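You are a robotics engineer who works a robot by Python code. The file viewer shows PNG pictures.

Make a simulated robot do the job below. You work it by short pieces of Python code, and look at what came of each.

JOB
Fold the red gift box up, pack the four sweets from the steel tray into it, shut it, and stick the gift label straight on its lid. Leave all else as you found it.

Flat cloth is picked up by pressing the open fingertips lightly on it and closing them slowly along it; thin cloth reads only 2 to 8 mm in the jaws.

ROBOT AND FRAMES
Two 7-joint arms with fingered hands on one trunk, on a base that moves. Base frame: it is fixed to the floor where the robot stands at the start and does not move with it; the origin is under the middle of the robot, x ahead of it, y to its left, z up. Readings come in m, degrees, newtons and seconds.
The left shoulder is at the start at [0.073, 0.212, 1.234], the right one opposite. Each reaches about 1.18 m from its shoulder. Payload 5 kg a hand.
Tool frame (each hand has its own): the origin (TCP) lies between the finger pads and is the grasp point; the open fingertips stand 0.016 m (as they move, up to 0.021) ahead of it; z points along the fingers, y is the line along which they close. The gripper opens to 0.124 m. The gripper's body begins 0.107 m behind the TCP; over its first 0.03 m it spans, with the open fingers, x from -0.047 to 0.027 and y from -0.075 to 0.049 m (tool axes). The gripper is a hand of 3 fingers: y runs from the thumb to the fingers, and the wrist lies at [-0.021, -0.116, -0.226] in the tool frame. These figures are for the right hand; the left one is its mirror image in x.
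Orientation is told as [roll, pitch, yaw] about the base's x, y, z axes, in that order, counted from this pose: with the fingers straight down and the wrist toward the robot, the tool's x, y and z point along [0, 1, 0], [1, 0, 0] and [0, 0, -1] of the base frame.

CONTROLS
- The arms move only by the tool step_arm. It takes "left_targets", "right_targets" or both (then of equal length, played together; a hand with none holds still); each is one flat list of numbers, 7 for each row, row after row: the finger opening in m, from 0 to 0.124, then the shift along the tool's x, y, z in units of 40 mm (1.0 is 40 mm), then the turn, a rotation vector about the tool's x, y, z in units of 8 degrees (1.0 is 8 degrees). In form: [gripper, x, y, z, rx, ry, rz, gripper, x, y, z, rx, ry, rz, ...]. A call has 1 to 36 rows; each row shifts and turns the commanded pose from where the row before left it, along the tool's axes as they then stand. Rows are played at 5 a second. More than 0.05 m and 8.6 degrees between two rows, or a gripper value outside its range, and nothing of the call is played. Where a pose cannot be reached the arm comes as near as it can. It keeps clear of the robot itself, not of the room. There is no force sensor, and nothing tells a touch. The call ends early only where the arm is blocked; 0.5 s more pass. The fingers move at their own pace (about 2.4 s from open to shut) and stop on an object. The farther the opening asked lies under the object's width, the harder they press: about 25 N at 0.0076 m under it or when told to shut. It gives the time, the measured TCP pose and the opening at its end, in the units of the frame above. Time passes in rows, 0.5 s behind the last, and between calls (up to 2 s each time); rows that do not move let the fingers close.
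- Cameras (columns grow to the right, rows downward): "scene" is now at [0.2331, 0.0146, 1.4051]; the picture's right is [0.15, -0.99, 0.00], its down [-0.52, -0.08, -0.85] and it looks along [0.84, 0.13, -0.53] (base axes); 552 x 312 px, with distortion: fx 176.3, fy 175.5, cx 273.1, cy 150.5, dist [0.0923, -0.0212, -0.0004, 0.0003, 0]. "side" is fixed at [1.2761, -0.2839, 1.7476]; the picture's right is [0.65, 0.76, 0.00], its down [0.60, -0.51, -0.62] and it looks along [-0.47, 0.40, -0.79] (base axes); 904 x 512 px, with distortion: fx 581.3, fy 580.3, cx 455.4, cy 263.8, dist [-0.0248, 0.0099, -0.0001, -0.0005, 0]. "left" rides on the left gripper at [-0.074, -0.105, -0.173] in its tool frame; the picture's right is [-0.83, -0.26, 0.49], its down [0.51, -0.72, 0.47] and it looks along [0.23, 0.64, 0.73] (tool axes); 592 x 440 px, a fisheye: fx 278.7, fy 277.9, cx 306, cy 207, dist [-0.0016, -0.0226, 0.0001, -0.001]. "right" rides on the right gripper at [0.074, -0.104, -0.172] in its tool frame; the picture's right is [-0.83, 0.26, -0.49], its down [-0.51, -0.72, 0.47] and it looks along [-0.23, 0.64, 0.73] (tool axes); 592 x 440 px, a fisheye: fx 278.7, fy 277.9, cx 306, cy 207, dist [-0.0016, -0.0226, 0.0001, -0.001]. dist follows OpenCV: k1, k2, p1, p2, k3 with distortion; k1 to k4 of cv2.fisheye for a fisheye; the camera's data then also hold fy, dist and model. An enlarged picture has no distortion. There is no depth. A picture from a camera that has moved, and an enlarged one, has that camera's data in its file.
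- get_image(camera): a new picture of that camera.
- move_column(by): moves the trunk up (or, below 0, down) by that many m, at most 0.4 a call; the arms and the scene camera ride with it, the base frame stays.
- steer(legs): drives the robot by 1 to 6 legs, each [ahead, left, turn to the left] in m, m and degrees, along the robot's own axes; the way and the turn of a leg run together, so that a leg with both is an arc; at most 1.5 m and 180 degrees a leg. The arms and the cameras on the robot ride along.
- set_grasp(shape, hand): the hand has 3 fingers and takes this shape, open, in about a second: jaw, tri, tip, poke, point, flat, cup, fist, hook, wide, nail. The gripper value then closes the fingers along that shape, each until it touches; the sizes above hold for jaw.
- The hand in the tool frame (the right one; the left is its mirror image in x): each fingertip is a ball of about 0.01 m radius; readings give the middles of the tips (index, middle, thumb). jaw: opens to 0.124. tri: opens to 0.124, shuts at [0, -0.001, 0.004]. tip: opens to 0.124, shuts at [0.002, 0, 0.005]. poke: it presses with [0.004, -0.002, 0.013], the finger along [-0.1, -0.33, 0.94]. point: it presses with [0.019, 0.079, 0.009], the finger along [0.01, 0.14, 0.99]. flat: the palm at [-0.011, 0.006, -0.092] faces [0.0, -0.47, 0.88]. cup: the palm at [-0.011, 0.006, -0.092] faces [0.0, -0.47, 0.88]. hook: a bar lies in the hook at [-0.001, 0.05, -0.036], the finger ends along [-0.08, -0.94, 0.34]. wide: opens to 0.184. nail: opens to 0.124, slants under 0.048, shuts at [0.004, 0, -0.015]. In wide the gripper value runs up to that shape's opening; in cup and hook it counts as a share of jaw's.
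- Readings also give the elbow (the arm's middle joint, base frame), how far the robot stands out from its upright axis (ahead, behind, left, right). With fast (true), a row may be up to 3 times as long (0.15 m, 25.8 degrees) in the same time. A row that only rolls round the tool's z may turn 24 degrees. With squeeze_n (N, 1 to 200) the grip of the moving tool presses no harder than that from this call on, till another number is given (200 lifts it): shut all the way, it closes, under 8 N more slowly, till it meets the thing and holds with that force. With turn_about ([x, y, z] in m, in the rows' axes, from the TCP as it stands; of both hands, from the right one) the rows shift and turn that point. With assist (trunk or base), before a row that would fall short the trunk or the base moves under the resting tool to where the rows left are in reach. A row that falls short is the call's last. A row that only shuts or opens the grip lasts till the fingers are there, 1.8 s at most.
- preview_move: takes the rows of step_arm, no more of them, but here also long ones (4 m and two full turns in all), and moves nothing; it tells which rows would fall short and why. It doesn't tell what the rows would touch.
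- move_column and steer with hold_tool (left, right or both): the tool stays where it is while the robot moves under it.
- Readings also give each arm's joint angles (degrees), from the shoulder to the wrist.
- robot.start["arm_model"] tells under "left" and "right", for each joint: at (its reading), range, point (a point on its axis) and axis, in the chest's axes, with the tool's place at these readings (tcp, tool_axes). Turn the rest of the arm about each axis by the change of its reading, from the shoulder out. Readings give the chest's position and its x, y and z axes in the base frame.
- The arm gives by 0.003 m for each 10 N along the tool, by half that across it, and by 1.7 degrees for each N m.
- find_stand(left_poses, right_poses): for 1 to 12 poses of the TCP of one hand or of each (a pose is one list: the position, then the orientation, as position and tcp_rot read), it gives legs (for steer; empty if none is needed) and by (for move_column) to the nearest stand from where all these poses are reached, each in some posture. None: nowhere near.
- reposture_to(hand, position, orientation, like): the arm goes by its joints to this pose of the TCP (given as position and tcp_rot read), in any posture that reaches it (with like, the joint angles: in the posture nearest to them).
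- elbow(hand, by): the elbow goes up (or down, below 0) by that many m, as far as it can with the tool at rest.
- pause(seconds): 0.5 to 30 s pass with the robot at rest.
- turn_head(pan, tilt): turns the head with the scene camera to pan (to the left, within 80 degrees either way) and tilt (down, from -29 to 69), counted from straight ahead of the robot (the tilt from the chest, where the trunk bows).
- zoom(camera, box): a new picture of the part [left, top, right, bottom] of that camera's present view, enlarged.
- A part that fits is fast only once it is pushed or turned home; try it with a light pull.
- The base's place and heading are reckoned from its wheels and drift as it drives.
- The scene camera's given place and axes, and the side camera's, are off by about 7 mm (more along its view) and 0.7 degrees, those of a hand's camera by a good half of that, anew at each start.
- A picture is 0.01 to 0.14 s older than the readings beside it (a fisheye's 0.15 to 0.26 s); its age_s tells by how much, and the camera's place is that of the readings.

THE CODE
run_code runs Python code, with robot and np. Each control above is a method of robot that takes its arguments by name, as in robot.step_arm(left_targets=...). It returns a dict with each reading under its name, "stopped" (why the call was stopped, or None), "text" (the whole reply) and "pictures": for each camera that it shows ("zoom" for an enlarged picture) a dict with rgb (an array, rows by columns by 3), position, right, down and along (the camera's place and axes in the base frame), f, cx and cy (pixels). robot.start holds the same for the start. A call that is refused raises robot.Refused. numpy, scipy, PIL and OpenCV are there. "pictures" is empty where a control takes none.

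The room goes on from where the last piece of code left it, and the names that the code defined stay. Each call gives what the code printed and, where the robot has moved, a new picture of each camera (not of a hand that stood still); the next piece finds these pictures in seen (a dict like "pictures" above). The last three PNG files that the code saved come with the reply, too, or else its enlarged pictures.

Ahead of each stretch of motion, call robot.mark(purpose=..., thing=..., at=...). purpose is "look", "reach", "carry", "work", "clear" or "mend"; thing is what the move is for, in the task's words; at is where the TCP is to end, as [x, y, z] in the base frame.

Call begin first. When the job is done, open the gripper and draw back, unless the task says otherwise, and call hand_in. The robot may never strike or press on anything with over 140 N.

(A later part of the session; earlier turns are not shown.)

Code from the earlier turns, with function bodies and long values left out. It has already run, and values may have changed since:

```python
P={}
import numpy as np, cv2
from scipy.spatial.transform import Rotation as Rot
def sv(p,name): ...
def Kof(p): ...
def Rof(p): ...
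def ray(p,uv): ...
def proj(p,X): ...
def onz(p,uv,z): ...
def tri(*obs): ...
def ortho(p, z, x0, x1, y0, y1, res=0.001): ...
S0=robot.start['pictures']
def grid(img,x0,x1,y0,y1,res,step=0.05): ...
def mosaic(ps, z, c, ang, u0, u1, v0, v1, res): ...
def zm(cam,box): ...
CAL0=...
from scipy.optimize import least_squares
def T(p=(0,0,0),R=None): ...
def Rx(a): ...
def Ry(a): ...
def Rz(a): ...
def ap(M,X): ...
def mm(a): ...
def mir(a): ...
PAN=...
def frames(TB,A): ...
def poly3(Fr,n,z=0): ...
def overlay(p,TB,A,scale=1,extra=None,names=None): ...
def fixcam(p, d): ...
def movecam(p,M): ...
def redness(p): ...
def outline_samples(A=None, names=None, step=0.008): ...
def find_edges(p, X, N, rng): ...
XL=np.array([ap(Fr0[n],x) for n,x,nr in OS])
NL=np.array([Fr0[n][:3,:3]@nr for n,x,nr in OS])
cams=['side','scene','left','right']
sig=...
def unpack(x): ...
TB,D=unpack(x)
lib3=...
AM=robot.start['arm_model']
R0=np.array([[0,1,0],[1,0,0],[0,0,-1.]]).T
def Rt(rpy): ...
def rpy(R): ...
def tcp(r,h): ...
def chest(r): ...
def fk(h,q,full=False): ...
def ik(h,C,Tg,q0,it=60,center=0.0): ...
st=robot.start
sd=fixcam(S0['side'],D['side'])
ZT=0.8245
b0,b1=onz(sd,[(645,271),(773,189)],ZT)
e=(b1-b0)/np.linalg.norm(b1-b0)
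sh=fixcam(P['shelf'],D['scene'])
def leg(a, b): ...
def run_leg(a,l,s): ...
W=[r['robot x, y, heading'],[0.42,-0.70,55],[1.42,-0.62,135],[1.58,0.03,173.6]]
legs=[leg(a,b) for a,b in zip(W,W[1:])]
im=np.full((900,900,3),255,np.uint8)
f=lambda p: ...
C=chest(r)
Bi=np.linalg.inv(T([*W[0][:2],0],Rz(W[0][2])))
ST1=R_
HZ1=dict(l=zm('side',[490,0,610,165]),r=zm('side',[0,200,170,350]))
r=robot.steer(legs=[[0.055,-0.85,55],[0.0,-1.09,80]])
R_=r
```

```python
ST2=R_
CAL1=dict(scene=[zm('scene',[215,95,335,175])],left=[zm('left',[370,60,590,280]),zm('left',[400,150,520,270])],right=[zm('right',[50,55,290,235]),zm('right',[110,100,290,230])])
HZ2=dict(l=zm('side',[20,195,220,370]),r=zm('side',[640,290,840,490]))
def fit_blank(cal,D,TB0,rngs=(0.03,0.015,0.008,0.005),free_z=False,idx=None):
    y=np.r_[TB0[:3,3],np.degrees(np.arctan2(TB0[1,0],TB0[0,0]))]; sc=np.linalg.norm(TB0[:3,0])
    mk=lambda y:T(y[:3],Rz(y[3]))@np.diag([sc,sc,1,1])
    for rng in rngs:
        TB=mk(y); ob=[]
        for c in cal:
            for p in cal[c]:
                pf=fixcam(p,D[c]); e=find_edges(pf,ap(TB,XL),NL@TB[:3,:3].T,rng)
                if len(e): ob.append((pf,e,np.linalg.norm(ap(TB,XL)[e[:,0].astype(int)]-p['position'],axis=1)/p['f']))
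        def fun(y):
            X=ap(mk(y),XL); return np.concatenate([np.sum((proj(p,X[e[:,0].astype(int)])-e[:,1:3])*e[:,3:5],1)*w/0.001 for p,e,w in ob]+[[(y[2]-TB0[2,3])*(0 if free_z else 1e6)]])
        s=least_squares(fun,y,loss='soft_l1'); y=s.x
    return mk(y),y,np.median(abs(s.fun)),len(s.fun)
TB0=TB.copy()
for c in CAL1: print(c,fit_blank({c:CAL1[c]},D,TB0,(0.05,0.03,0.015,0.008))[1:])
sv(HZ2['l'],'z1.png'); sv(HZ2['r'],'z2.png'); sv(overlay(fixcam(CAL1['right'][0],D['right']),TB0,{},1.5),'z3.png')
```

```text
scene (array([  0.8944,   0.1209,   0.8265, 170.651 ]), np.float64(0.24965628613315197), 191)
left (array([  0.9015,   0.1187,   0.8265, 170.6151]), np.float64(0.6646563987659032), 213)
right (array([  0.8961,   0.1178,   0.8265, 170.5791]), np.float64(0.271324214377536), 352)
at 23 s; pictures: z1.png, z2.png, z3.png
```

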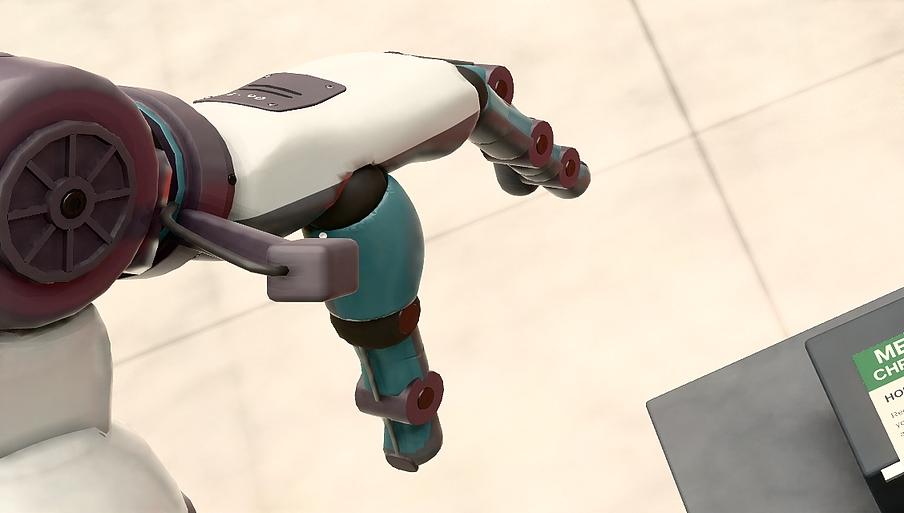

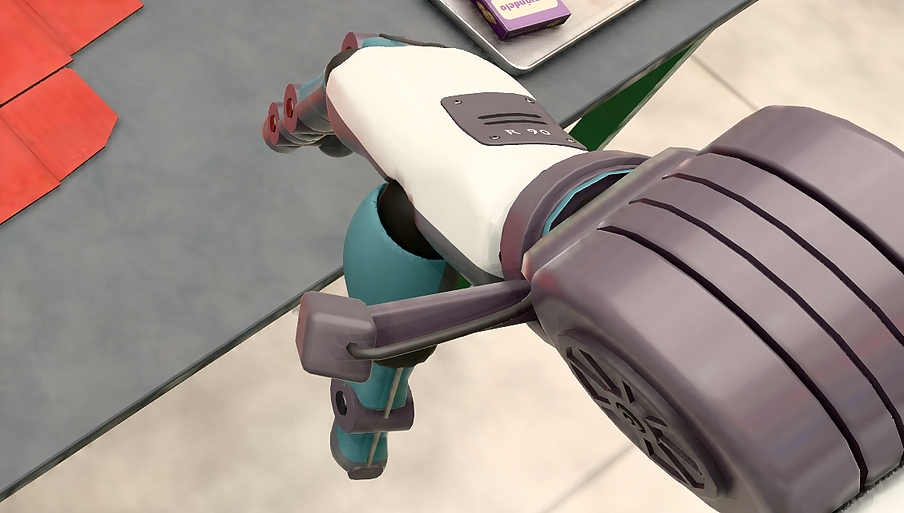

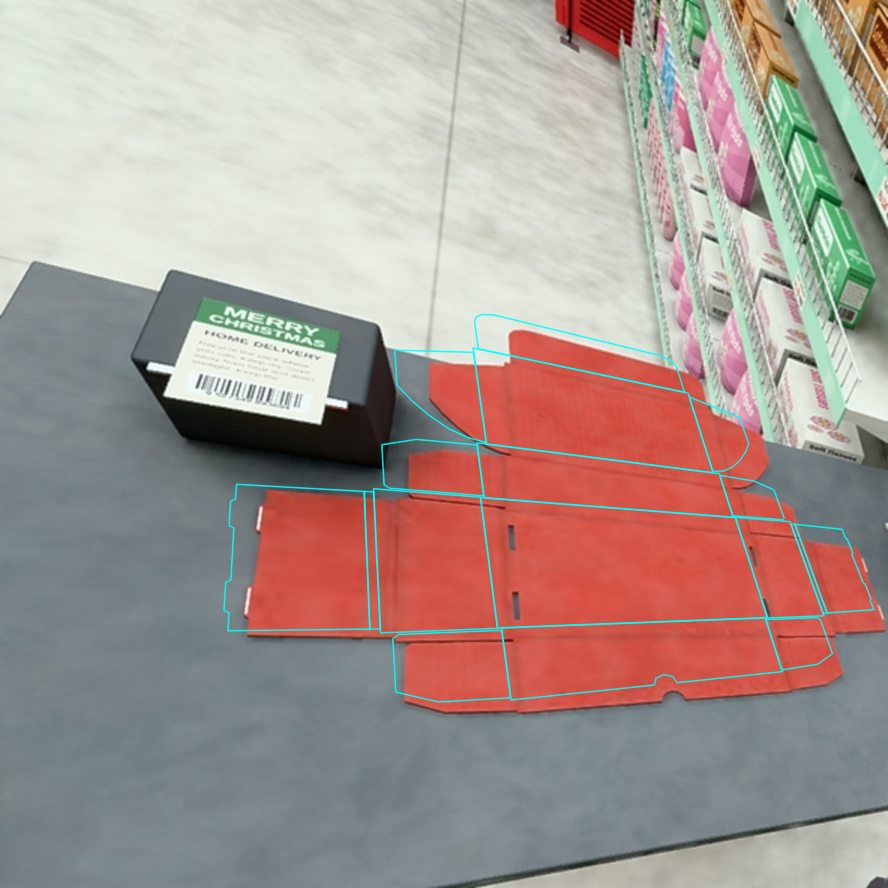

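```python
l=leg(R_['robot x, y, heading'],[1.540,0.012,170.9]); print(l)
robot.mark(purpose='reach',thing='red gift box',at=[0.93,0.45,1.165])
r=robot.steer(legs=[[float(v) for v in l]]); print(r['text']); R_=r
```

```text
[np.float64(0.23094880835646117), np.float64(-0.6459233655273767), 39.599999999999994]
time: 29.4
left_position: [0.7294, -0.1922, 1.1327]
left_tcp_rot: [-0.1, -0.1, 170.8]
left_width: 0.1235
left_shape: jaw
left_fingertips: [[-0.0084, 0.0713, 0.0038], [0.0163, 0.0707, 0.0043], [-0.0009, -0.0723, 0.0019]]
left_joint angles: [51.1, 21.6, -3.2, 100.1, 22.2, -101.6, 6.8]
left_elbow: [1.1456, -0.3185, 1.0505]
right_position: [0.9288, 0.4534, 1.1676]
right_tcp_rot: [-0.2, 0.1, 171.1]
right_width: 0.1234
right_shape: jaw
right_fingertips: [[0.0089, 0.0701, 0.0041], [-0.0155, 0.0714, 0.0053], [0.0, -0.0716, 0.002]]
right_joint angles: [66.1, 63.3, -43.8, 114.6, -122.9, 81.5, -138.7]
right_elbow: [1.4118, 0.664, 1.2523]
trunk travel left (down, up): [-0.548, 0.016]
robot x, y, heading: [1.5374, 0.009, 170.9]
stands out: [0.861, 0.26, 0.463, 0.722]
chest position: [1.5376, 0.0089, 1.3686]
chest axes: [[-0.9707, 0.1548, -0.1839], [-0.1575, -0.9875, -0.0003], [-0.1817, 0.0287, 0.9829]]
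head pan, tilt: [0.0, 44.9]
at 29 s; pictures: scene, right, left, side
```

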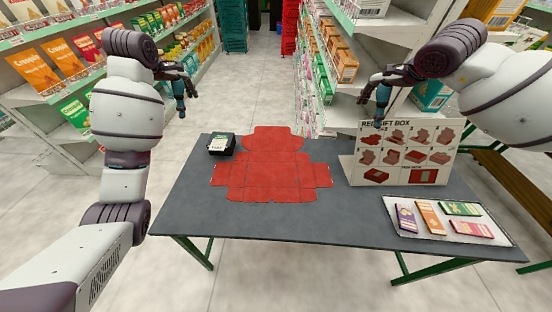

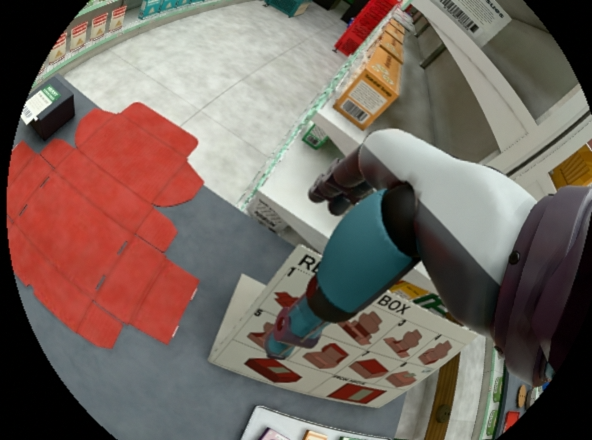

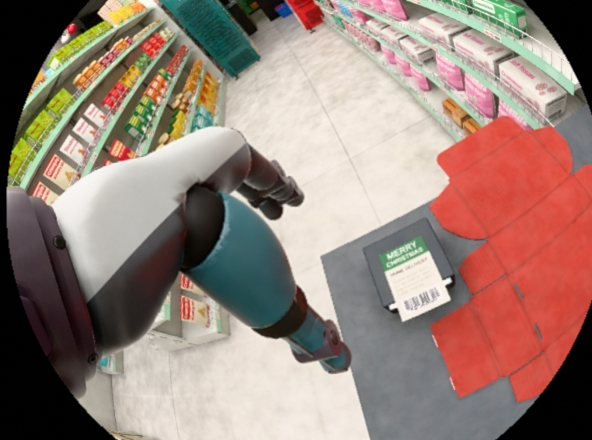

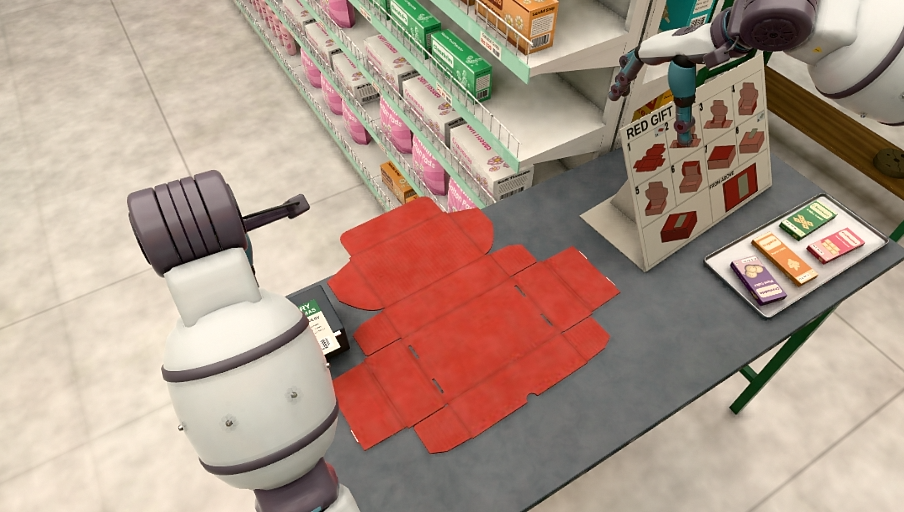

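```python
ST3=R_
CAL2=dict(scene=[zm('scene',[205,120,340,210]),zm('scene',[205,150,280,208]),zm('scene',[265,150,340,208])],left=[zm('left',[420,110,580,300]),zm('left',[420,250,560,410])],right=[zm('right',[60,95,220,255]),zm('right',[50,200,210,360])])
HZ3=dict(r=zm('side',[595,10,745,160]))
CARD=[zm('scene',[345,115,465,192]),zm('side',[700,150,790,220])]; TRAY=[zm('scene',[378,190,518,252]),zm('side',[690,180,900,330])]; LAB=[zm('left',[355,225,465,330]),zm('scene',[195,125,245,162])]
TB1=fit_blank(CAL1,D,TB0,(0.05,0.03,0.015,0.008))[0]
for c in CAL2: print(c,fit_blank({c:CAL2[c]},D,TB1,(0.04,0.02,0.015,0.008))[1:])
TB2=fit_blank(CAL2,D,TB1,(0.04,0.02,0.015,0.008))[0]
STN=[CAL0,CAL1,CAL2]
def fixc(p,d):
    q=fixcam(p,d); q['f']=p['f']*(1+d[6]); q['fy']=p.get('fy',p['f'])*(1+d[6]); return q
sig7={c:np.r_[sig[c],0.0005] for c in cams}
def hd(M): return np.degrees(np.arctan2(M[1,0],M[0,0]))
def unpack2(x):
    TBs=[T((x[2+3*i],x[3+3*i],x[0]),Rz(x[4+3*i]))@np.diag([x[1],x[1],1,1]) for i in range(3)]
    return TBs,{c:x[11+7*i:18+7*i] for i,c in enumerate(cams)}
x=np.r_[0.8265,1.01,np.concatenate([[M[0,3],M[1,3],hd(M)] for M in (TB0,TB1,TB2)]),np.concatenate([np.r_[D[c],0] for c in cams])]
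for rng in (0.012,0.008,0.005):
    TBs,D7=unpack2(x); obs=[]
    for k,cal in enumerate(STN):
        for c in cal:
            for p in cal[c]:
                X=ap(TBs[k],XL); e=find_edges(fixc(p,D7[c]),X,NL@TBs[k][:3,:3].T,rng)
                if len(e)>10: obs.append((k,c,p,e,np.linalg.norm(X[e[:,0].astype(int)]-p['position'],axis=1)/p['f']))
    def fun(x,det=False):
        TBs,D7=unpack2(x); out=[np.sum((proj(fixc(p,D7[c]),ap(TBs[k],XL[e[:,0].astype(int)]))-e[:,1:3])*e[:,3:5],1)*w/0.002 for k,c,p,e,w in obs]
        if det: return out
        return np.concatenate(out+[D7[c]/sig7[c] for c in cams])
    s=least_squares(fun,x,loss='soft_l1',x_scale='jac'); x=s.x
print(x[:11]); print([(k,c,len(r),round(2*float(np.median(abs(r))),2)) for (k,c,p,e,w),r in zip(obs,fun(x,True))])
TBs,D7=unpack2(x)
for c in cams: print(c,D7[c][:3],np.degrees(D7[c][3:6]),D7[c][6])
print(np.sqrt(np.diag(np.linalg.inv(s.jac.T@s.jac)))[:11])
sv(cv2.resize(CARD[0]['rgb'],None,fx=2,fy=2,interpolation=cv2.INTER_CUBIC),'z1.png'); sv(HZ3['r'],'z2.png'); sv(LAB[0],'z3.png')
```

```text
scene (array([  0.8928,   0.1204,   0.8265, 169.9191]), np.float64(0.16481390149923306), 364)
left (array([  0.9012,   0.1179,   0.8265, 169.8383]), np.float64(0.7041393586493032), 154)
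right (array([  0.8955,   0.1131,   0.8265, 169.9694]), np.float64(0.7805208160623598), 196)
[  0.8056   1.0141   0.8798   0.1151 174.0006   0.8894   0.1194 171.0101   0.892    0.1139 170.3296]
[(0, 'side', 57, 0.2), (0, 'side', 39, 0.26), (0, 'side', 50, 0.2), (0, 'side', 38, 0.18), (0, 'side', 57, 0.19), (0, 'side', 201, 0.19), (0, 'scene', 197, 0.39), (0, 'scene', 90, 0.37), (0, 'scene', 146, 1.85), (0, 'left', 177, 0.86), (0, 'left', 74, 0.35), (0, 'left', 119, 0.8), (0, 'left', 51, 0.4), (0, 'left', 193, 0.61), (0, 'right', 115, 0.47), (0, 'right', 133, 0.5), (1, 'scene', 186, 0.77), (1, 'left', 132, 0.53), (1, 'left', 30, 0.91), (1, 'right', 205, 0.32), (1, 'right', 148, 0.48), (2, 'scene', 209, 0.72), (2, 'scene', 80, 0.87), (2, 'scene', 79, 0.48), (2, 'left', 84, 1.34), (2, 'left', 35, 1.16), (2, 'right', 82, 1.09), (2, 'right', 81, 1.24)]
side [0.0013 0.0081 0.0109] [-0.1247 -0.1415 -0.4021] 2.279055809631413e-05
scene [-0.0066  0.0111  0.0139] [-1.5607  1.0313 -0.2091] -0.002037137237340491
left [0.0031 0.0152 0.0131] [ 0.5096 -0.1862 -0.4589] 0.013192959118849703
right [-0.0068  0.0063  0.0036] [-0.0482 -0.0864 -0.569 ] -0.00026055438287341426
[0.0017 0.0012 0.001  0.001  0.0723 0.0011 0.0011 0.0751 0.0008 0.0009 0.0738]
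at 29 s; pictures: z1.png, z2.png, z3.png
```

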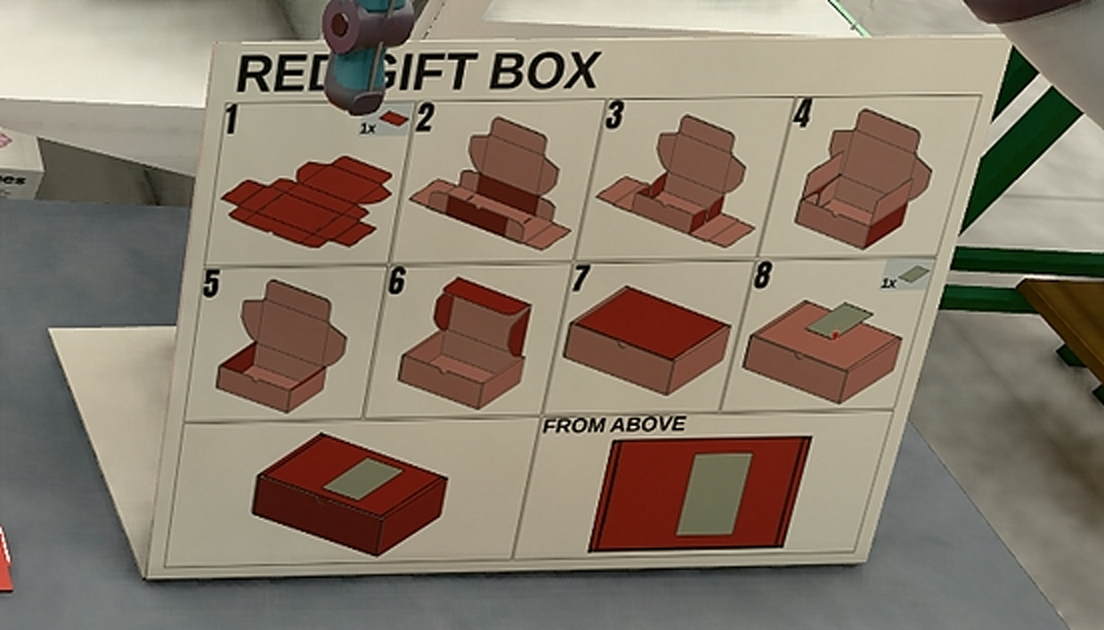

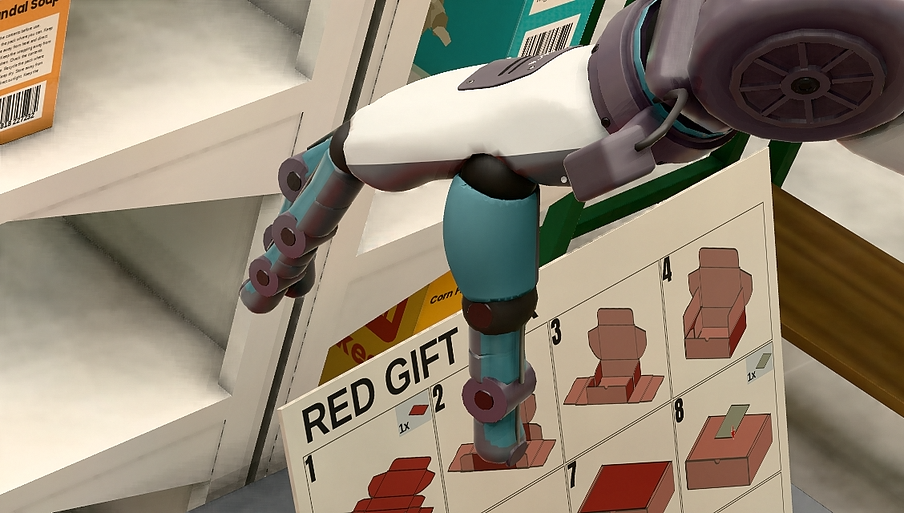

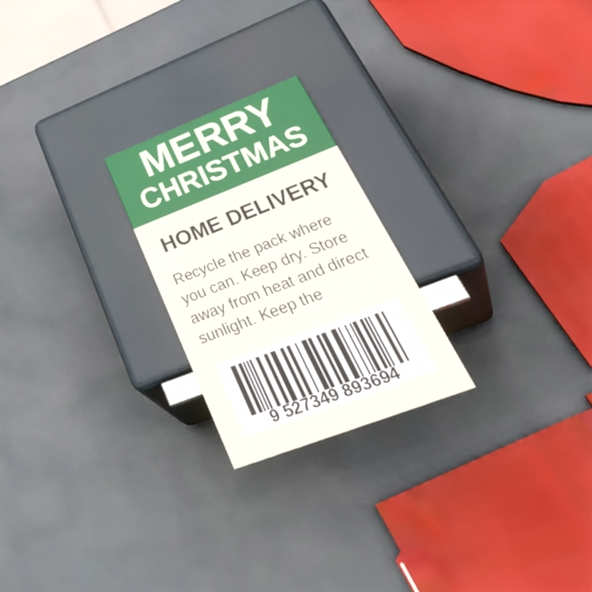

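```python
def tipw(r,h,i): return ap(tcp(r,h),r[h+'_fingertips'][i])
TIPS=[(0,st,'left',0,P['lh'],(481,452)),(0,st,'left',2,P['lh'],(268,275)),(0,st,'right',0,P['rh'],(578,370)),
(0,ST1,'left',0,HZ1['l'],(504,457)),(0,ST1,'left',2,HZ1['l'],(329,322)),(0,ST1,'right',0,HZ1['r'],(541,403)),
(1,ST2,'left',2,HZ2['l'],(414,443)),(1,ST2,'left',0,HZ2['l'],(571,179)),(1,ST2,'right',2,HZ2['r'],(358,452)),(1,ST2,'right',0,HZ2['r'],(283,135)),
(2,ST3,'right',2,HZ3['r'],(499,443)),(2,ST3,'right',0,HZ3['r'],(260,293))]
keys=sorted({(c,tuple(np.round(p['position'],4))) for k,c,p,e,w in obs if c!='side'})
kidx=[None if c=='side' else keys.index((c,tuple(np.round(p['position'],4)))) for k,c,p,e,w in obs]
sig7={c:np.r_[sig[c],0.005] for c in cams}; sv6=np.r_[[0.0012]*3,[np.radians(0.12)]*3]
def fun(x,det=False):
    TBs,D7=unpack2(x); V=x[39:].reshape(-1,6); out=[]
    for (k,c,p,e,w),j in zip(obs,kidx):
        d=D7[c]+(0 if j is None else np.r_[V[j],0])
        r=np.sum((proj(fixc(p,d),ap(TBs[k],XL[e[:,0].astype(int)]))-e[:,1:3])*e[:,3:5],1)*w/0.0012
        out.append(np.sign(r)*np.sqrt(2*(np.sqrt(1+r*r)-1)))
    tp=[]
    for k,r,h,i,p,uv in TIPS:
        X=ap(TBs[0]@np.linalg.inv(TBs[k]),tipw(r,h,i)); tp.append((proj(fixc(p,D7['side']),X)[0]-uv)*np.linalg.norm(X-p['position'])/p['f']/0.0018)
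    if det: return out,np.array(tp)*1.8
    return np.concatenate(out+tp+[D7[c]/sig7[c] for c in cams]+[(V/sv6).ravel()])
xx=np.r_[x[:39],np.zeros(6*len(keys))]
s=least_squares(fun,xx,x_scale='jac'); xx=s.x
print(xx[:11]); o,tp=fun(xx,True); print([(k,c,round(1.2*float(np.median(abs(r))),2)) for (k,c,p,e,w),r in zip(obs,o)]); print(tp)
TBs,D7=unpack2(xx)
for c in cams: print(c,D7[c][:3],np.degrees(D7[c][3:6]),D7[c][6])
for k,v in zip(keys,xx[39:].reshape(-1,6)): print(k[0],np.array(k[1]),v[:3],np.degrees(v[3:]))
print(np.sqrt(np.diag(np.linalg.inv(s.jac.T@s.jac)))[:11])
```

```text
[  0.8227   1.0129   0.8784   0.1087 173.6662   0.8941   0.1232 170.7214   0.8934   0.1186 170.013 ]
[(0, 'side', 0.19), (0, 'side', 0.27), (0, 'side', 0.23), (0, 'side', 0.19), (0, 'side', 0.19), (0, 'side', 0.19), (0, 'scene', 0.14), (0, 'scene', 0.2), (0, 'scene', 0.12), (0, 'left', 0.41), (0, 'left', 0.42), (0, 'left', 0.24), (0, 'left', 0.34), (0, 'left', 0.18), (0, 'right', 0.15), (0, 'right', 0.13), (1, 'scene', 0.15), (1, 'left', 0.33), (1, 'left', 0.4), (1, 'right', 0.33), (1, 'right', 0.32), (2, 'scene', 0.17), (2, 'scene', 0.22), (2, 'scene', 0.15), (2, 'left', 0.29), (2, 'left', 0.45), (2, 'right', 0.2), (2, 'right', 0.21)]
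[[ 0.3006  0.1937]
 [-0.3787 -0.9572]
 [-1.0905 -2.0443]
 [ 1.3226  2.7793]
 [-1.0906  1.9558]
 [-0.5629  0.376 ]
 [-0.1373 -0.9452]
 [-2.0509  0.2096]
 [-0.6597 -2.673 ]
 [-0.443   1.0495]
 [ 0.7105 -2.3338]
 [ 2.5858  1.3223]]
side [-0.0069  0.     -0.0015] [-0.1215  0.0233 -0.127 ] -0.0013194696006727093
scene [-0.0033 -0.003   0.0052] [-1.6441  1.194  -0.076 ] -0.0041547370378255104
left [-0.0024  0.0003  0.0047] [ 0.2648  0.0294 -0.0623] -0.0021867692647011172
right [ 0.0015  0.0022 -0.0084] [-0.1778  0.2148 -0.3139] -0.0009858171487291795
left [0.6609 0.2519 1.3066] [-0.0002  0.0004  0.0006] [0.0252 0.1017 0.0254]
left [0.6626 0.2526 1.1865] [ 0.0006  0.0011 -0.0013] [-0.0142  0.1159  0.0327]
left [ 0.8078 -0.3208  1.3072] [-0.0009  0.0003  0.001 ] [ 0.0612 -0.0869 -0.0742]
left [ 0.8466 -0.136   1.3066] [ 0.0002 -0.0018  0.0001] [-0.0298 -0.126   0.0062]
right [ 0.5662 -0.2707  1.22  ] [-0.0004  0.0004  0.0003] [ 0.0564 -0.0992  0.039 ]
right [ 0.5662 -0.2706  1.3396] [-0.0001  0.0005 -0.0001] [-0.0099 -0.095   0.027 ]
right [1.019  0.3616 1.3409] [0.0003 0.0014 0.0002] [-0.0221  0.1469 -0.0317]
right [ 1.2601 -0.0486  1.339 ] [ 0.0005 -0.0019 -0.0011] [-0.0528  0.0816 -0.0846]
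scene [0.1368 0.     1.5293] [ 0.0005 -0.0005  0.0002] [-0.0013  0.0098  0.0598]
scene [ 0.1889 -0.0735  1.3882] [-0.0008 -0.0008  0.0003] [-0.0278  0.0514  0.0063]
scene [0.2331 0.0146 1.4051] [ 0.0006 -0.0003  0.0009] [-0.0072  0.0131  0.0428]
scene [ 1.3427 -0.548   1.5293] [0.0002 0.0009 0.0001] [ 0.0116  0.0442 -0.0595]
scene [1.4017 0.0301 1.5293] [-0.0007  0.0005 -0.0014] [-0.07   -0.0498 -0.0537]
[0.0012 0.0017 0.0007 0.0008 0.0817 0.0008 0.0008 0.0884 0.0008 0.0009 0.0991]
at 29 s; pictures: none, as the robot has not moved
```

```python
SC=xx[1]
PAN={n:(a,(o[0]*SC,o[1]*SC),y,[(u*SC,v*SC) for u,v in pl]) for n,(a,o,y,pl) in PAN.items()}
OS=outline_samples(); Fr0=frames(np.eye(4),{})
XL=np.array([ap(Fr0[n],x) for n,x,nr in OS]); NL=np.array([Fr0[n][:3,:3]@nr for n,x,nr in OS])
TW=T(TBs[2][:3,3],Rz(hd(TBs[2]))); TW0=T(TBs[0][:3,3],Rz(hd(TBs[0]))); WI=np.linalg.inv(TW); WI0=np.linalg.inv(TW0)
lib4=r'''
def wc(p,c=None):
    # picture with its camera corrected and put in the work frame W (x ahead, y left, z=0 on the board's top)
    c=c or p['cam']; q=movecam(fixc(p,D7[c]),WI0 if c=='side' else WI); q['cam']=c; return q
def zw(c,box): return wc(zm(c,box))
def full(c): return wc(robot.get_image(camera=c)['pictures'][c],c)
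def look(c,X,rad):
    p=full(c); X=np.array(X,float); u=proj(p,X)[0]; s=rad*p['f']/np.linalg.norm(X-p['position']); h,w=p['rgb'].shape[:2]
    sx=s*(w/h if c in('side','scene') else 1)
    box=[max(0,u[0]-sx),max(0,u[1]-s),min(w,u[0]+sx),min(h,u[1]+s)]
    return zw(c,[int(round(b)) for b in box])
def up(p,k=2): return cv2.resize(p['rgb'].astype(np.uint8),None,fx=k,fy=k,interpolation=cv2.INTER_CUBIC)
def ori(yaw=0,pitch=0,roll=0):
    # pitch>0: the fingers swing forward along the tool's +y (wrist lower); roll about the tool's heading
    return Rz(yaw)@Ry(-pitch)@Rx(roll)@R0
def pose(p,R,off=(0,0,0)): return T(np.array(p,float)-R@np.array(off,float),R)
def meas(r,h): return WI@tcp(r,h)
def tips(r,h): return ap(meas(r,h),r[h+'_fingertips'])
def dist(A,B): return np.linalg.norm(A[:3,3]-B[:3,3]),np.degrees(np.linalg.norm(Rot.from_matrix(A[:3,:3].T@B[:3,:3]).as_rotvec()))
def lerp(A,B,s): return T(A[:3,3]*(1-s)+B[:3,3]*s,A[:3,:3]@Rot.from_rotvec(s*Rot.from_matrix(A[:3,:3].T@B[:3,:3]).as_rotvec()).as_matrix())
def seg(A,B,v=0.035,w=7.5,g=None,g0=None,n=None):
    d,a=dist(A,B); n=n or max(1,int(np.ceil(max(d/v,a/w)-1e-9)))
    return [(lerp(A,B,(i+1)/n),g if g0 is None else g0+(g-g0)*(i+1)/n) for i in range(n)]
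def path(A,Ws,g,v=0.035,w=7.5,smooth=True):
    # through the poses Ws; corners are rounded
    P_=[A]+list(Ws)
    if smooth:
        for _ in range(2):
            Q=[P_[0]]
            for i in range(1,len(P_)-1): Q+=[lerp(P_[i],P_[i-1],0.22),lerp(P_[i],P_[i+1],0.22)]
            P_=Q+[P_[-1]]
    L=np.r_[0,np.cumsum([max(dist(a,b)[0]/v,dist(a,b)[1]/w,1e-6) for a,b in zip(P_,P_[1:])])]; n=max(1,int(np.ceil(L[-1]-1e-9))); out=[]
    for i in range(n):
        s=L[-1]*(i+1)/n; k=min(np.searchsorted(L,s)-1,len(P_)-2); out.append((lerp(P_[k],P_[k+1],(s-L[k])/(L[k+1]-L[k])),g))
    return out
def rows(h,tr):
    A=CMD[h]; g0=GR[h]; out=[]
    for B,g in tr:
        g0=g0 if g is None else g; Dl=np.linalg.inv(A)@B
        out+=[float(g0),*map(float,Dl[:3,3]/0.04),*map(float,np.degrees(Rot.from_matrix(Dl[:3,:3]).as_rotvec())/8)]; A=B
    return out
def pad(tr,h,n): return list(tr)+[((tr[-1][0] if tr else CMD[h]),None)]*(n-len(tr))
def wait(h,n,A=None): return [(CMD[h] if A is None else A,None)]*n
def args(left,right):
    n=max(len(left or []),len(right or [])); return {h:pad(t,h,n) for h,t in(('left',left),('right',right)) if t}
def prev(left=None,right=None):
    a=args(left,right); print('preview',len(list(a.values())[0]),robot.preview_move(**{h+'_targets':rows(h,t) for h,t in a.items()})['text'])
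def show(r,hs=('left','right')):
    for h in hs:
        M=meas(r,h); print(h,'tcp',M[:3,3],'err mm',np.round((M[:3,3]-CMD[h][:3,3])*1000,1),'rot err',np.round(np.degrees(Rot.from_matrix(M[:3,:3]@CMD[h][:3,:3].T).as_rotvec()),1),'w',r[h+'_width'],'q',r[h+'_joint angles'],'elbow',np.round(ap(WI,r[h+'_elbow']),2))
        print('    tips(tool)',r[h+'_fingertips'],'W',np.round(tips(r,h),4).tolist())
def go(left=None,right=None,quiet=False,**kw):
    global R_
    a=args(left,right); n=len(list(a.values())[0])
    for i in range(0,n,36):
        part={h:t[i:i+36] for h,t in a.items()}
        r=robot.step_arm(**{h+'_targets':rows(h,t) for h,t in part.items()},**kw); R_=r
        for h,t in part.items():
            CMD[h]=t[-1][0]
            for _,g in t:
                if g is not None: GR[h]=g
        extra=[l for l in r['text'].split('\n') if l.split(':')[0] not in robot.start]
        if extra: print('TEXT',extra)
        if r['stopped']:
            print('STOPPED',r['stopped']); show(r)
            for h in part: CMD[h]=meas(r,h)
            raise RuntimeError('stopped')
    LOG.append((r,{h:CMD[h].copy() for h in CMD}))
    if not quiet: show(r,list(a))
    return r
def mark(purpose,thing,M): robot.mark(purpose=purpose,thing=thing,at=[float(v) for v in ap(TW,M[:3,3])])
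def simq(h,tr,r=None,q0=None):
    r=r or R_; q=np.array(r[h+'_joint angles'] if q0 is None else q0,float); C=WI@chest(r); out=[]
    for B,g in tr:
        q,e=ik(h,C,B,q,it=16,center=0.15); out.append((q.copy(),e,ap(C,fk(h,q,True)[1][3])))
    return out
'''
open('lib4.py','w').write(lib4); exec(lib4)
LOG=[]; CMD={h:meas(R_,h) for h in('left','right')}; GR={'left':0.124,'right':0.124}
for h in CMD: print(h,CMD[h][:3,3],rpy(CMD[h][:3,:3]))
print('chest',(WI@chest(R_))[:3,3],'side',wc(S0['side'],'side')['position'])
HL=pose((0,0.075,0.05),ori(-75))
tl=path(CMD['left'],[pose((0.03,0.2,0.24),ori(-40)),HL],0.04)
HR=pose((-0.15,-0.075,0.07),ori(0))
tr=path(CMD['right'],[pose((-0.1,-0.2,0.31),ori(0)),HR],0.04)
prev(tl,tr)
print(simq('left',tl)[-1],simq('right',tr)[-1])
for yaw in (45,90,-45):
    t2=tr+seg(HR,pose((0,-0.2,0.03),ori(yaw))); print(yaw,simq('right',t2)[-1]); print(simq('right',t2,q0=[66,63,-44,115,57,-81,41])[-1])
```

```text
left [0.1076 0.3346 0.31  ] [-0.1   -0.1    0.787]
right [ 0.0232 -0.3358  0.3449] [-0.2    0.1    1.087]
chest [-0.6535 -0.0036  0.5459] side [-0.4355  0.3526  0.9261]
preview 13 every row is in reach
left fingertips at the last pose, as now bent (base frame): [[0.882, 0.117, 0.869], [0.857, 0.115, 0.868], [0.886, -0.026, 0.871]]
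right fingertips at the last pose, as now bent (base frame): [[0.982, 0.169, 0.888], [0.985, 0.194, 0.887], [1.124, 0.153, 0.89]]
(array([ 50.7865,  34.6111, -50.0605,  93.6646,  72.5811, -66.4652, -37.0102]), np.float64(3.3262994890672527e-16), array([-0.3596,  0.4619,  0.2442])) (array([  98.6353,   38.5522, -126.0359,  129.8949, -155.2832,   74.3184,  -66.4442]), np.float64(4.287283884515899e-14), array([-0.2346, -0.4841,  0.5078]))
45 (array([ 102.4853,   50.045 , -129.8981,  101.6268, -118.3777,   16.5765, -152.2632]), np.float64(2.5551301951853966e-11), array([-0.2958, -0.5587,  0.5302]))
(array([ 69.9982,  56.3692, -85.2448, 101.6218,  65.1323, -36.4168,   5.8157]), np.float64(9.61209125547861e-16), array([-0.3691, -0.5894,  0.3949]))
90 (array([ 116.7747,   31.2041, -146.    ,   88.4283, -163.    ,  -32.3773, -119.1395]), np.float64(0.1802089914374681), array([-0.2154, -0.4389,  0.6306]))
(array([ 67.3251,  49.4262, -75.7338,  86.6128, 103.6145, -57.7296, -65.9296]), np.float64(7.335929697141092e-16), array([-0.3378, -0.5512,  0.3645]))
-45 (array([  95.2479,   38.7303, -120.0738,  106.1248, -137.3264,   80.9192,  -50.0204]), np.float64(1.2409552286502828e-16), array([-0.2367, -0.4838,  0.4878]))
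(array([ 62.5708,  42.6011, -77.2754, 106.1114,  24.6422, -95.9932, 107.6827]), np.float64(2.2538149352903163e-16), array([-0.3246, -0.5083,  0.317 ]))
at 29 s; pictures: scene, side
```

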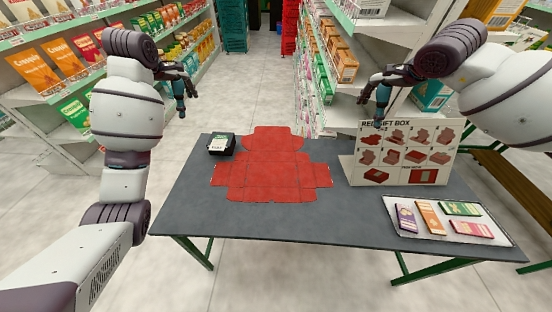

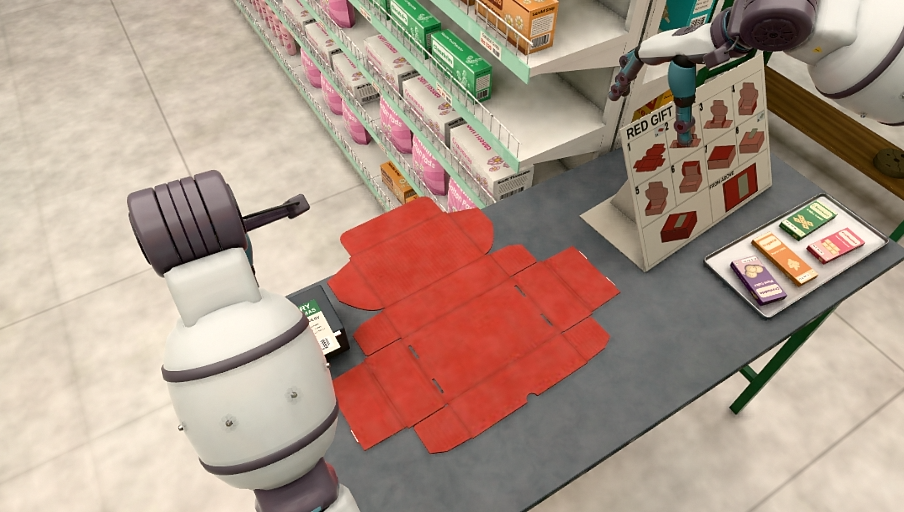

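```python
C=WI@chest(R_); q0=np.array(R_['right_joint angles'])
G=pose((-0.15,-0.09,0.2),ori(0))
q1,e=ik('right',C,G,[60,45,-60,120,45,-90,60],it=60,center=0.1); print(q1,e)
for s_ in np.linspace(0,1,11):
    E,pts,_=fk('right',q0+(q1-q0)*s_,True); E=C@E
    print(round(s_,1),'tcp',np.round(E[:3,3],2),'idx',np.round(ap(E,[0,0.08,0.01]),2),'thumb',np.round(ap(E,[0,-0.08,0.01]),2),'wrist',np.round(ap(C,pts[5]),2),'elbow',np.round(ap(C,pts[3]),2))
print('card top',ap(WI0,[[0.8238,0.4764,1.082],[0.861,0.89,1.082],[0.975,0.4616,0.82],[0.79,0.4717,0.82]]))
print('table',ap(WI0,[[0.5395,-0.2797,0.82],[1.1013,-0.3662,0.82],[1.2863,0.9335,0.82]]))
for nm,Gs in (('front',[pose((-0.15,-0.075,0.02),ori(0))]),('side',[pose((0,-0.27,0.02),ori(90))]),('lidtip',[pose((0.32,-0.05,0.0),ori(0)),pose((0.05,-0.05,0.3),ori(0))]),('tray',[pose((-0.2,-0.7,0.02),ori(0))])):
    print(nm,simq('right',path(G,Gs,0.04),q0=q1)[-1])
```

```text
[ 75.2672  49.4987 -81.7467 138.2287  33.7639 -92.2293  85.4258] 3.5784448075852205e-16
0.0 tcp [ 0.02 -0.34  0.34] idx [ 0.1  -0.33  0.33] thumb [-0.06 -0.34  0.33] wrist [-0.09 -0.36  0.57] elbow [-0.41 -0.63  0.43]
0.1 tcp [ 0.   -0.19  0.36] idx [ 0.08 -0.18  0.35] thumb [-0.08 -0.18  0.36] wrist [-0.1  -0.33  0.55] elbow [-0.4  -0.62  0.43]
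0.2 tcp [-0.03 -0.08  0.43] idx [ 0.04 -0.07  0.39] thumb [-0.11 -0.07  0.45] wrist [-0.11 -0.29  0.53] elbow [-0.39 -0.61  0.42]
0.3 tcp [-0.05 -0.02  0.5 ] idx [0.01 0.01 0.45] thumb [-0.11 -0.03  0.56] wrist [-0.12 -0.26  0.52] elbow [-0.38 -0.61  0.42]
0.4 tcp [-0.04 -0.01  0.56] idx [-0.01  0.04  0.51] thumb [-0.06 -0.05  0.63] wrist [-0.14 -0.24  0.5 ] elbow [-0.37 -0.6   0.41]
0.5 tcp [-0.   -0.02  0.57] idx [0.   0.05 0.53] thumb [ 0.   -0.08  0.62] wrist [-0.15 -0.21  0.49] elbow [-0.36 -0.59  0.41]
0.6 tcp [ 0.03 -0.04  0.53] idx [0.02 0.04 0.52] thumb [ 0.05 -0.11  0.53] wrist [-0.17 -0.18  0.47] elbow [-0.35 -0.58  0.41]
0.7 tcp [ 0.03 -0.05  0.44] idx [0.05 0.03 0.47] thumb [ 0.04 -0.12  0.41] wrist [-0.19 -0.16  0.46] elbow [-0.34 -0.58  0.41]
0.8 tcp [-0.   -0.05  0.35] idx [0.05 0.   0.38] thumb [-0.03 -0.11  0.3 ] wrist [-0.22 -0.14  0.45] elbow [-0.34 -0.57  0.4 ]
0.9 tcp [-0.06 -0.06  0.26] idx [ 0.01 -0.03  0.28] thumb [-0.13 -0.09  0.23] wrist [-0.24 -0.13  0.44] elbow [-0.33 -0.56  0.4 ]
1.0 tcp [-0.15 -0.09  0.2 ] idx [-0.07 -0.09  0.19] thumb [-0.23 -0.09  0.19] wrist [-0.27 -0.11  0.43] elbow [-0.32 -0.55  0.4 ]
card top [[ 0.0948 -0.3595  0.2593]
 [ 0.1035 -0.7747  0.2593]
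 [-0.0571 -0.3614 -0.0027]
 [ 0.1279 -0.3511 -0.0027]]
table [[ 0.294   0.4234 -0.0027]
 [-0.2739  0.4474 -0.0027]
 [-0.3144 -0.8648 -0.0027]]
front (array([ 59.2142,  45.475 , -87.2866, 125.7073,  13.6828, -81.4647,  86.5838]), np.float64(4.871001338701487e-16), array([-0.3533, -0.5266,  0.3049]))
side (array([ 65.1829,  52.984 , -73.4062,  83.1588, 107.3093, -60.2646, -73.8784]), np.float64(2.112026644564133e-16), array([-0.3615, -0.5721,  0.3679]))
lidtip (array([ 87.4156,  37.9102, -75.822 , 110.7235,  47.3789, -86.6789,  69.9731]), np.float64(4.1199712109709594e-16), array([-0.2358, -0.4752,  0.4599]))
tray (array([ 20.2827,  97.3742, -58.2248,  96.6559,  81.6756,  -4.3231,  12.9432]), np.float64(3.288147016352263e-07), array([-0.6092, -0.6931,  0.5763]))
at 29 s; pictures: none, as the robot has not moved
```

```python
def repost(h,G,like):
    global R_
    B=TW@G
    r=robot.reposture_to(hand=h,position=[float(v) for v in B[:3,3]],orientation=[float(v) for v in rpy(B[:3,:3])],like=[float(v) for v in like]); R_=r; CMD[h]=G.copy(); show(r,[h]); print(r['stopped'],r['time']); return r
mark('reach','red gift box',pose((-0.15,-0.075,0.07),ori(0)))
for p_ in ((-0.15,-0.09,0.2),(-0.1,-0.09,0.32),(-0.03,-0.06,0.42)):
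    G=pose(p_,ori(0)); q1,e=ik('right',C,G,[62,45,-60,120,45,-90,60],it=60,center=0.1)
    try:
        repost('right',G,q1); break
    except robot.Refused as ex: print(p_,q1,'refused',ex)
```

```text
right tcp [-0.1505 -0.0896  0.2007] err mm [-0.5  0.4  0.7] rot err [-0.2 -0.2 -0. ] w 0.1235 q [72.3, 49.1, -78.2, 138.3, 33.0, -93.8, 83.5] elbow [-0.32 -0.55  0.38]
    tips(tool) [[0.0089, 0.0701, 0.0041], [-0.0155, 0.0714, 0.0053], [0.0, -0.0716, 0.002]] W [[-0.0804, -0.0808, 0.1968], [-0.0791, -0.1052, 0.1957], [-0.2221, -0.0896, 0.1984]]
None 35.6
at 36 s; pictures: scene, right, side
```

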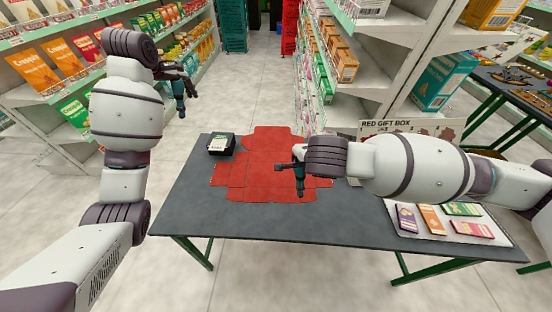

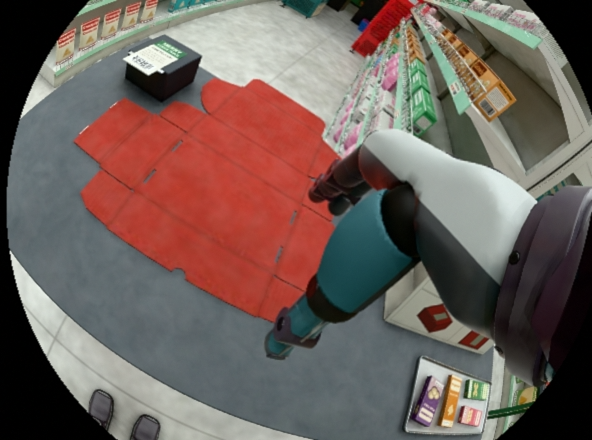

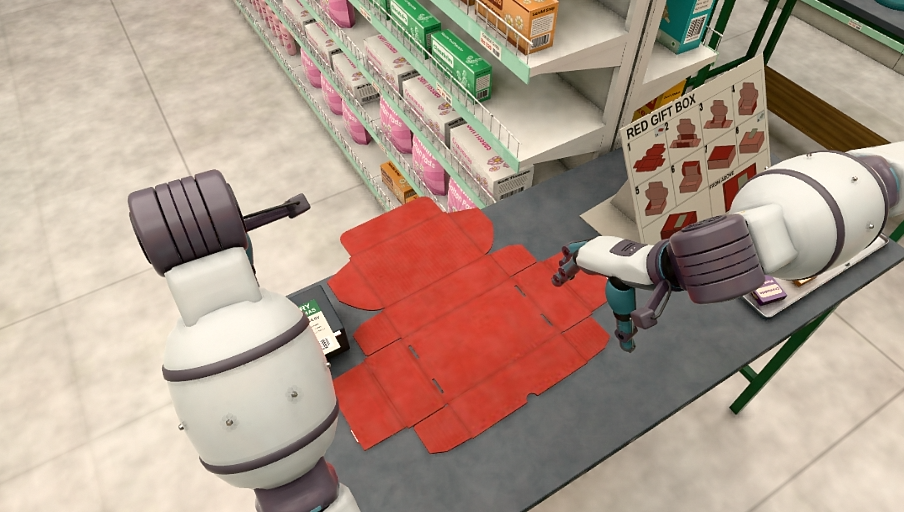

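```python
M=meas(R_,'right'); JAW=dict(r=R_,side=look('side',ap(M,[0,0,-0.06]),0.11),hand=zw('right',[250,120,450,370]))
HR=pose((-0.14,-0.075,0.05),ori(0)); HL=pose((0,0.075,0.035),ori(-75))
mark('reach','red gift box',HR)
r=robot.set_grasp(shape='nail',hand='right'); R_=r; show(r,['right'])
tl=path(CMD['left'],[pose((0.03,0.2,0.24),ori(-40)),HL],0.04)
tr=seg(CMD['right'],HR,n=len(tl),g=0.03)
r=go(tl,tr)
M=meas(R_,'right')
NA=dict(r=R_,side=look('side',ap(M,[0,0,-0.03]),0.07),hand=look('right',ap(M,[0,0,-0.02]),0.06),left=look('left',ap(M,[0,0,-0.03]),0.08))
sv(NA['side'],'z1.png'); sv(up(NA['hand'],1.5),'z2.png'); sv(up(NA['left'],1.5),'z3.png')
```

```text
right tcp [-0.1504 -0.0895  0.2007] err mm [-0.4  0.5  0.7] rot err [-0.3 -0.2  0.1] w 0.1162 q [72.3, 49.0, -78.3, 138.3, 32.9, -93.8, 83.4] elbow [-0.32 -0.55  0.39]
    tips(tool) [[-0.0005, 0.0703, 0.0028], [-0.0134, -0.0036, -0.0557], [0.0, -0.0716, 0.002]] W [[-0.0801, -0.0899, 0.1981], [-0.1541, -0.1026, 0.2564], [-0.222, -0.0896, 0.1984]]
TEXT ["left joints allow a turn about the tool's z of: [150.0, -90.0]", "right joints allow a turn about the tool's z of: [80.0, -260.0]"]
left tcp [-0.0006  0.0758  0.033 ] err mm [-0.6  0.8 -2. ] rot err [-0.1  0.1  0.2] w 0.0406 q [35.8, 15.6, -20.3, 92.1, 53.0, -87.1, -49.6] elbow [-0.41  0.33  0.14]
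    tips(tool) [[-0.0084, 0.0298, 0.0052], [0.0142, 0.03, 0.0051], [0.0, -0.0307, 0.0028]] W [[-0.0009, 0.0448, 0.0278], [0.021, 0.0506, 0.0279], [-0.0086, 0.1054, 0.0301]]
right tcp [-0.14   -0.0756  0.0498] err mm [-0.  -0.6 -0.2] rot err [ 0.2 -0.1  0.1] w 0.0302 q [62.2, 45.8, -86.4, 127.1, 17.3, -82.7, 85.8] elbow [-0.34 -0.53  0.32]
    tips(tool) [[0.0038, 0.0253, -0.0142], [-0.0136, -0.005, -0.0566], [0.0031, -0.0256, -0.0161]] W [[-0.1147, -0.0718, 0.064], [-0.1451, -0.0894, 0.1063], [-0.1657, -0.0726, 0.0658]]
at 40 s; pictures: scene, right, left, side, z1.png, z2.png, z3.png
```

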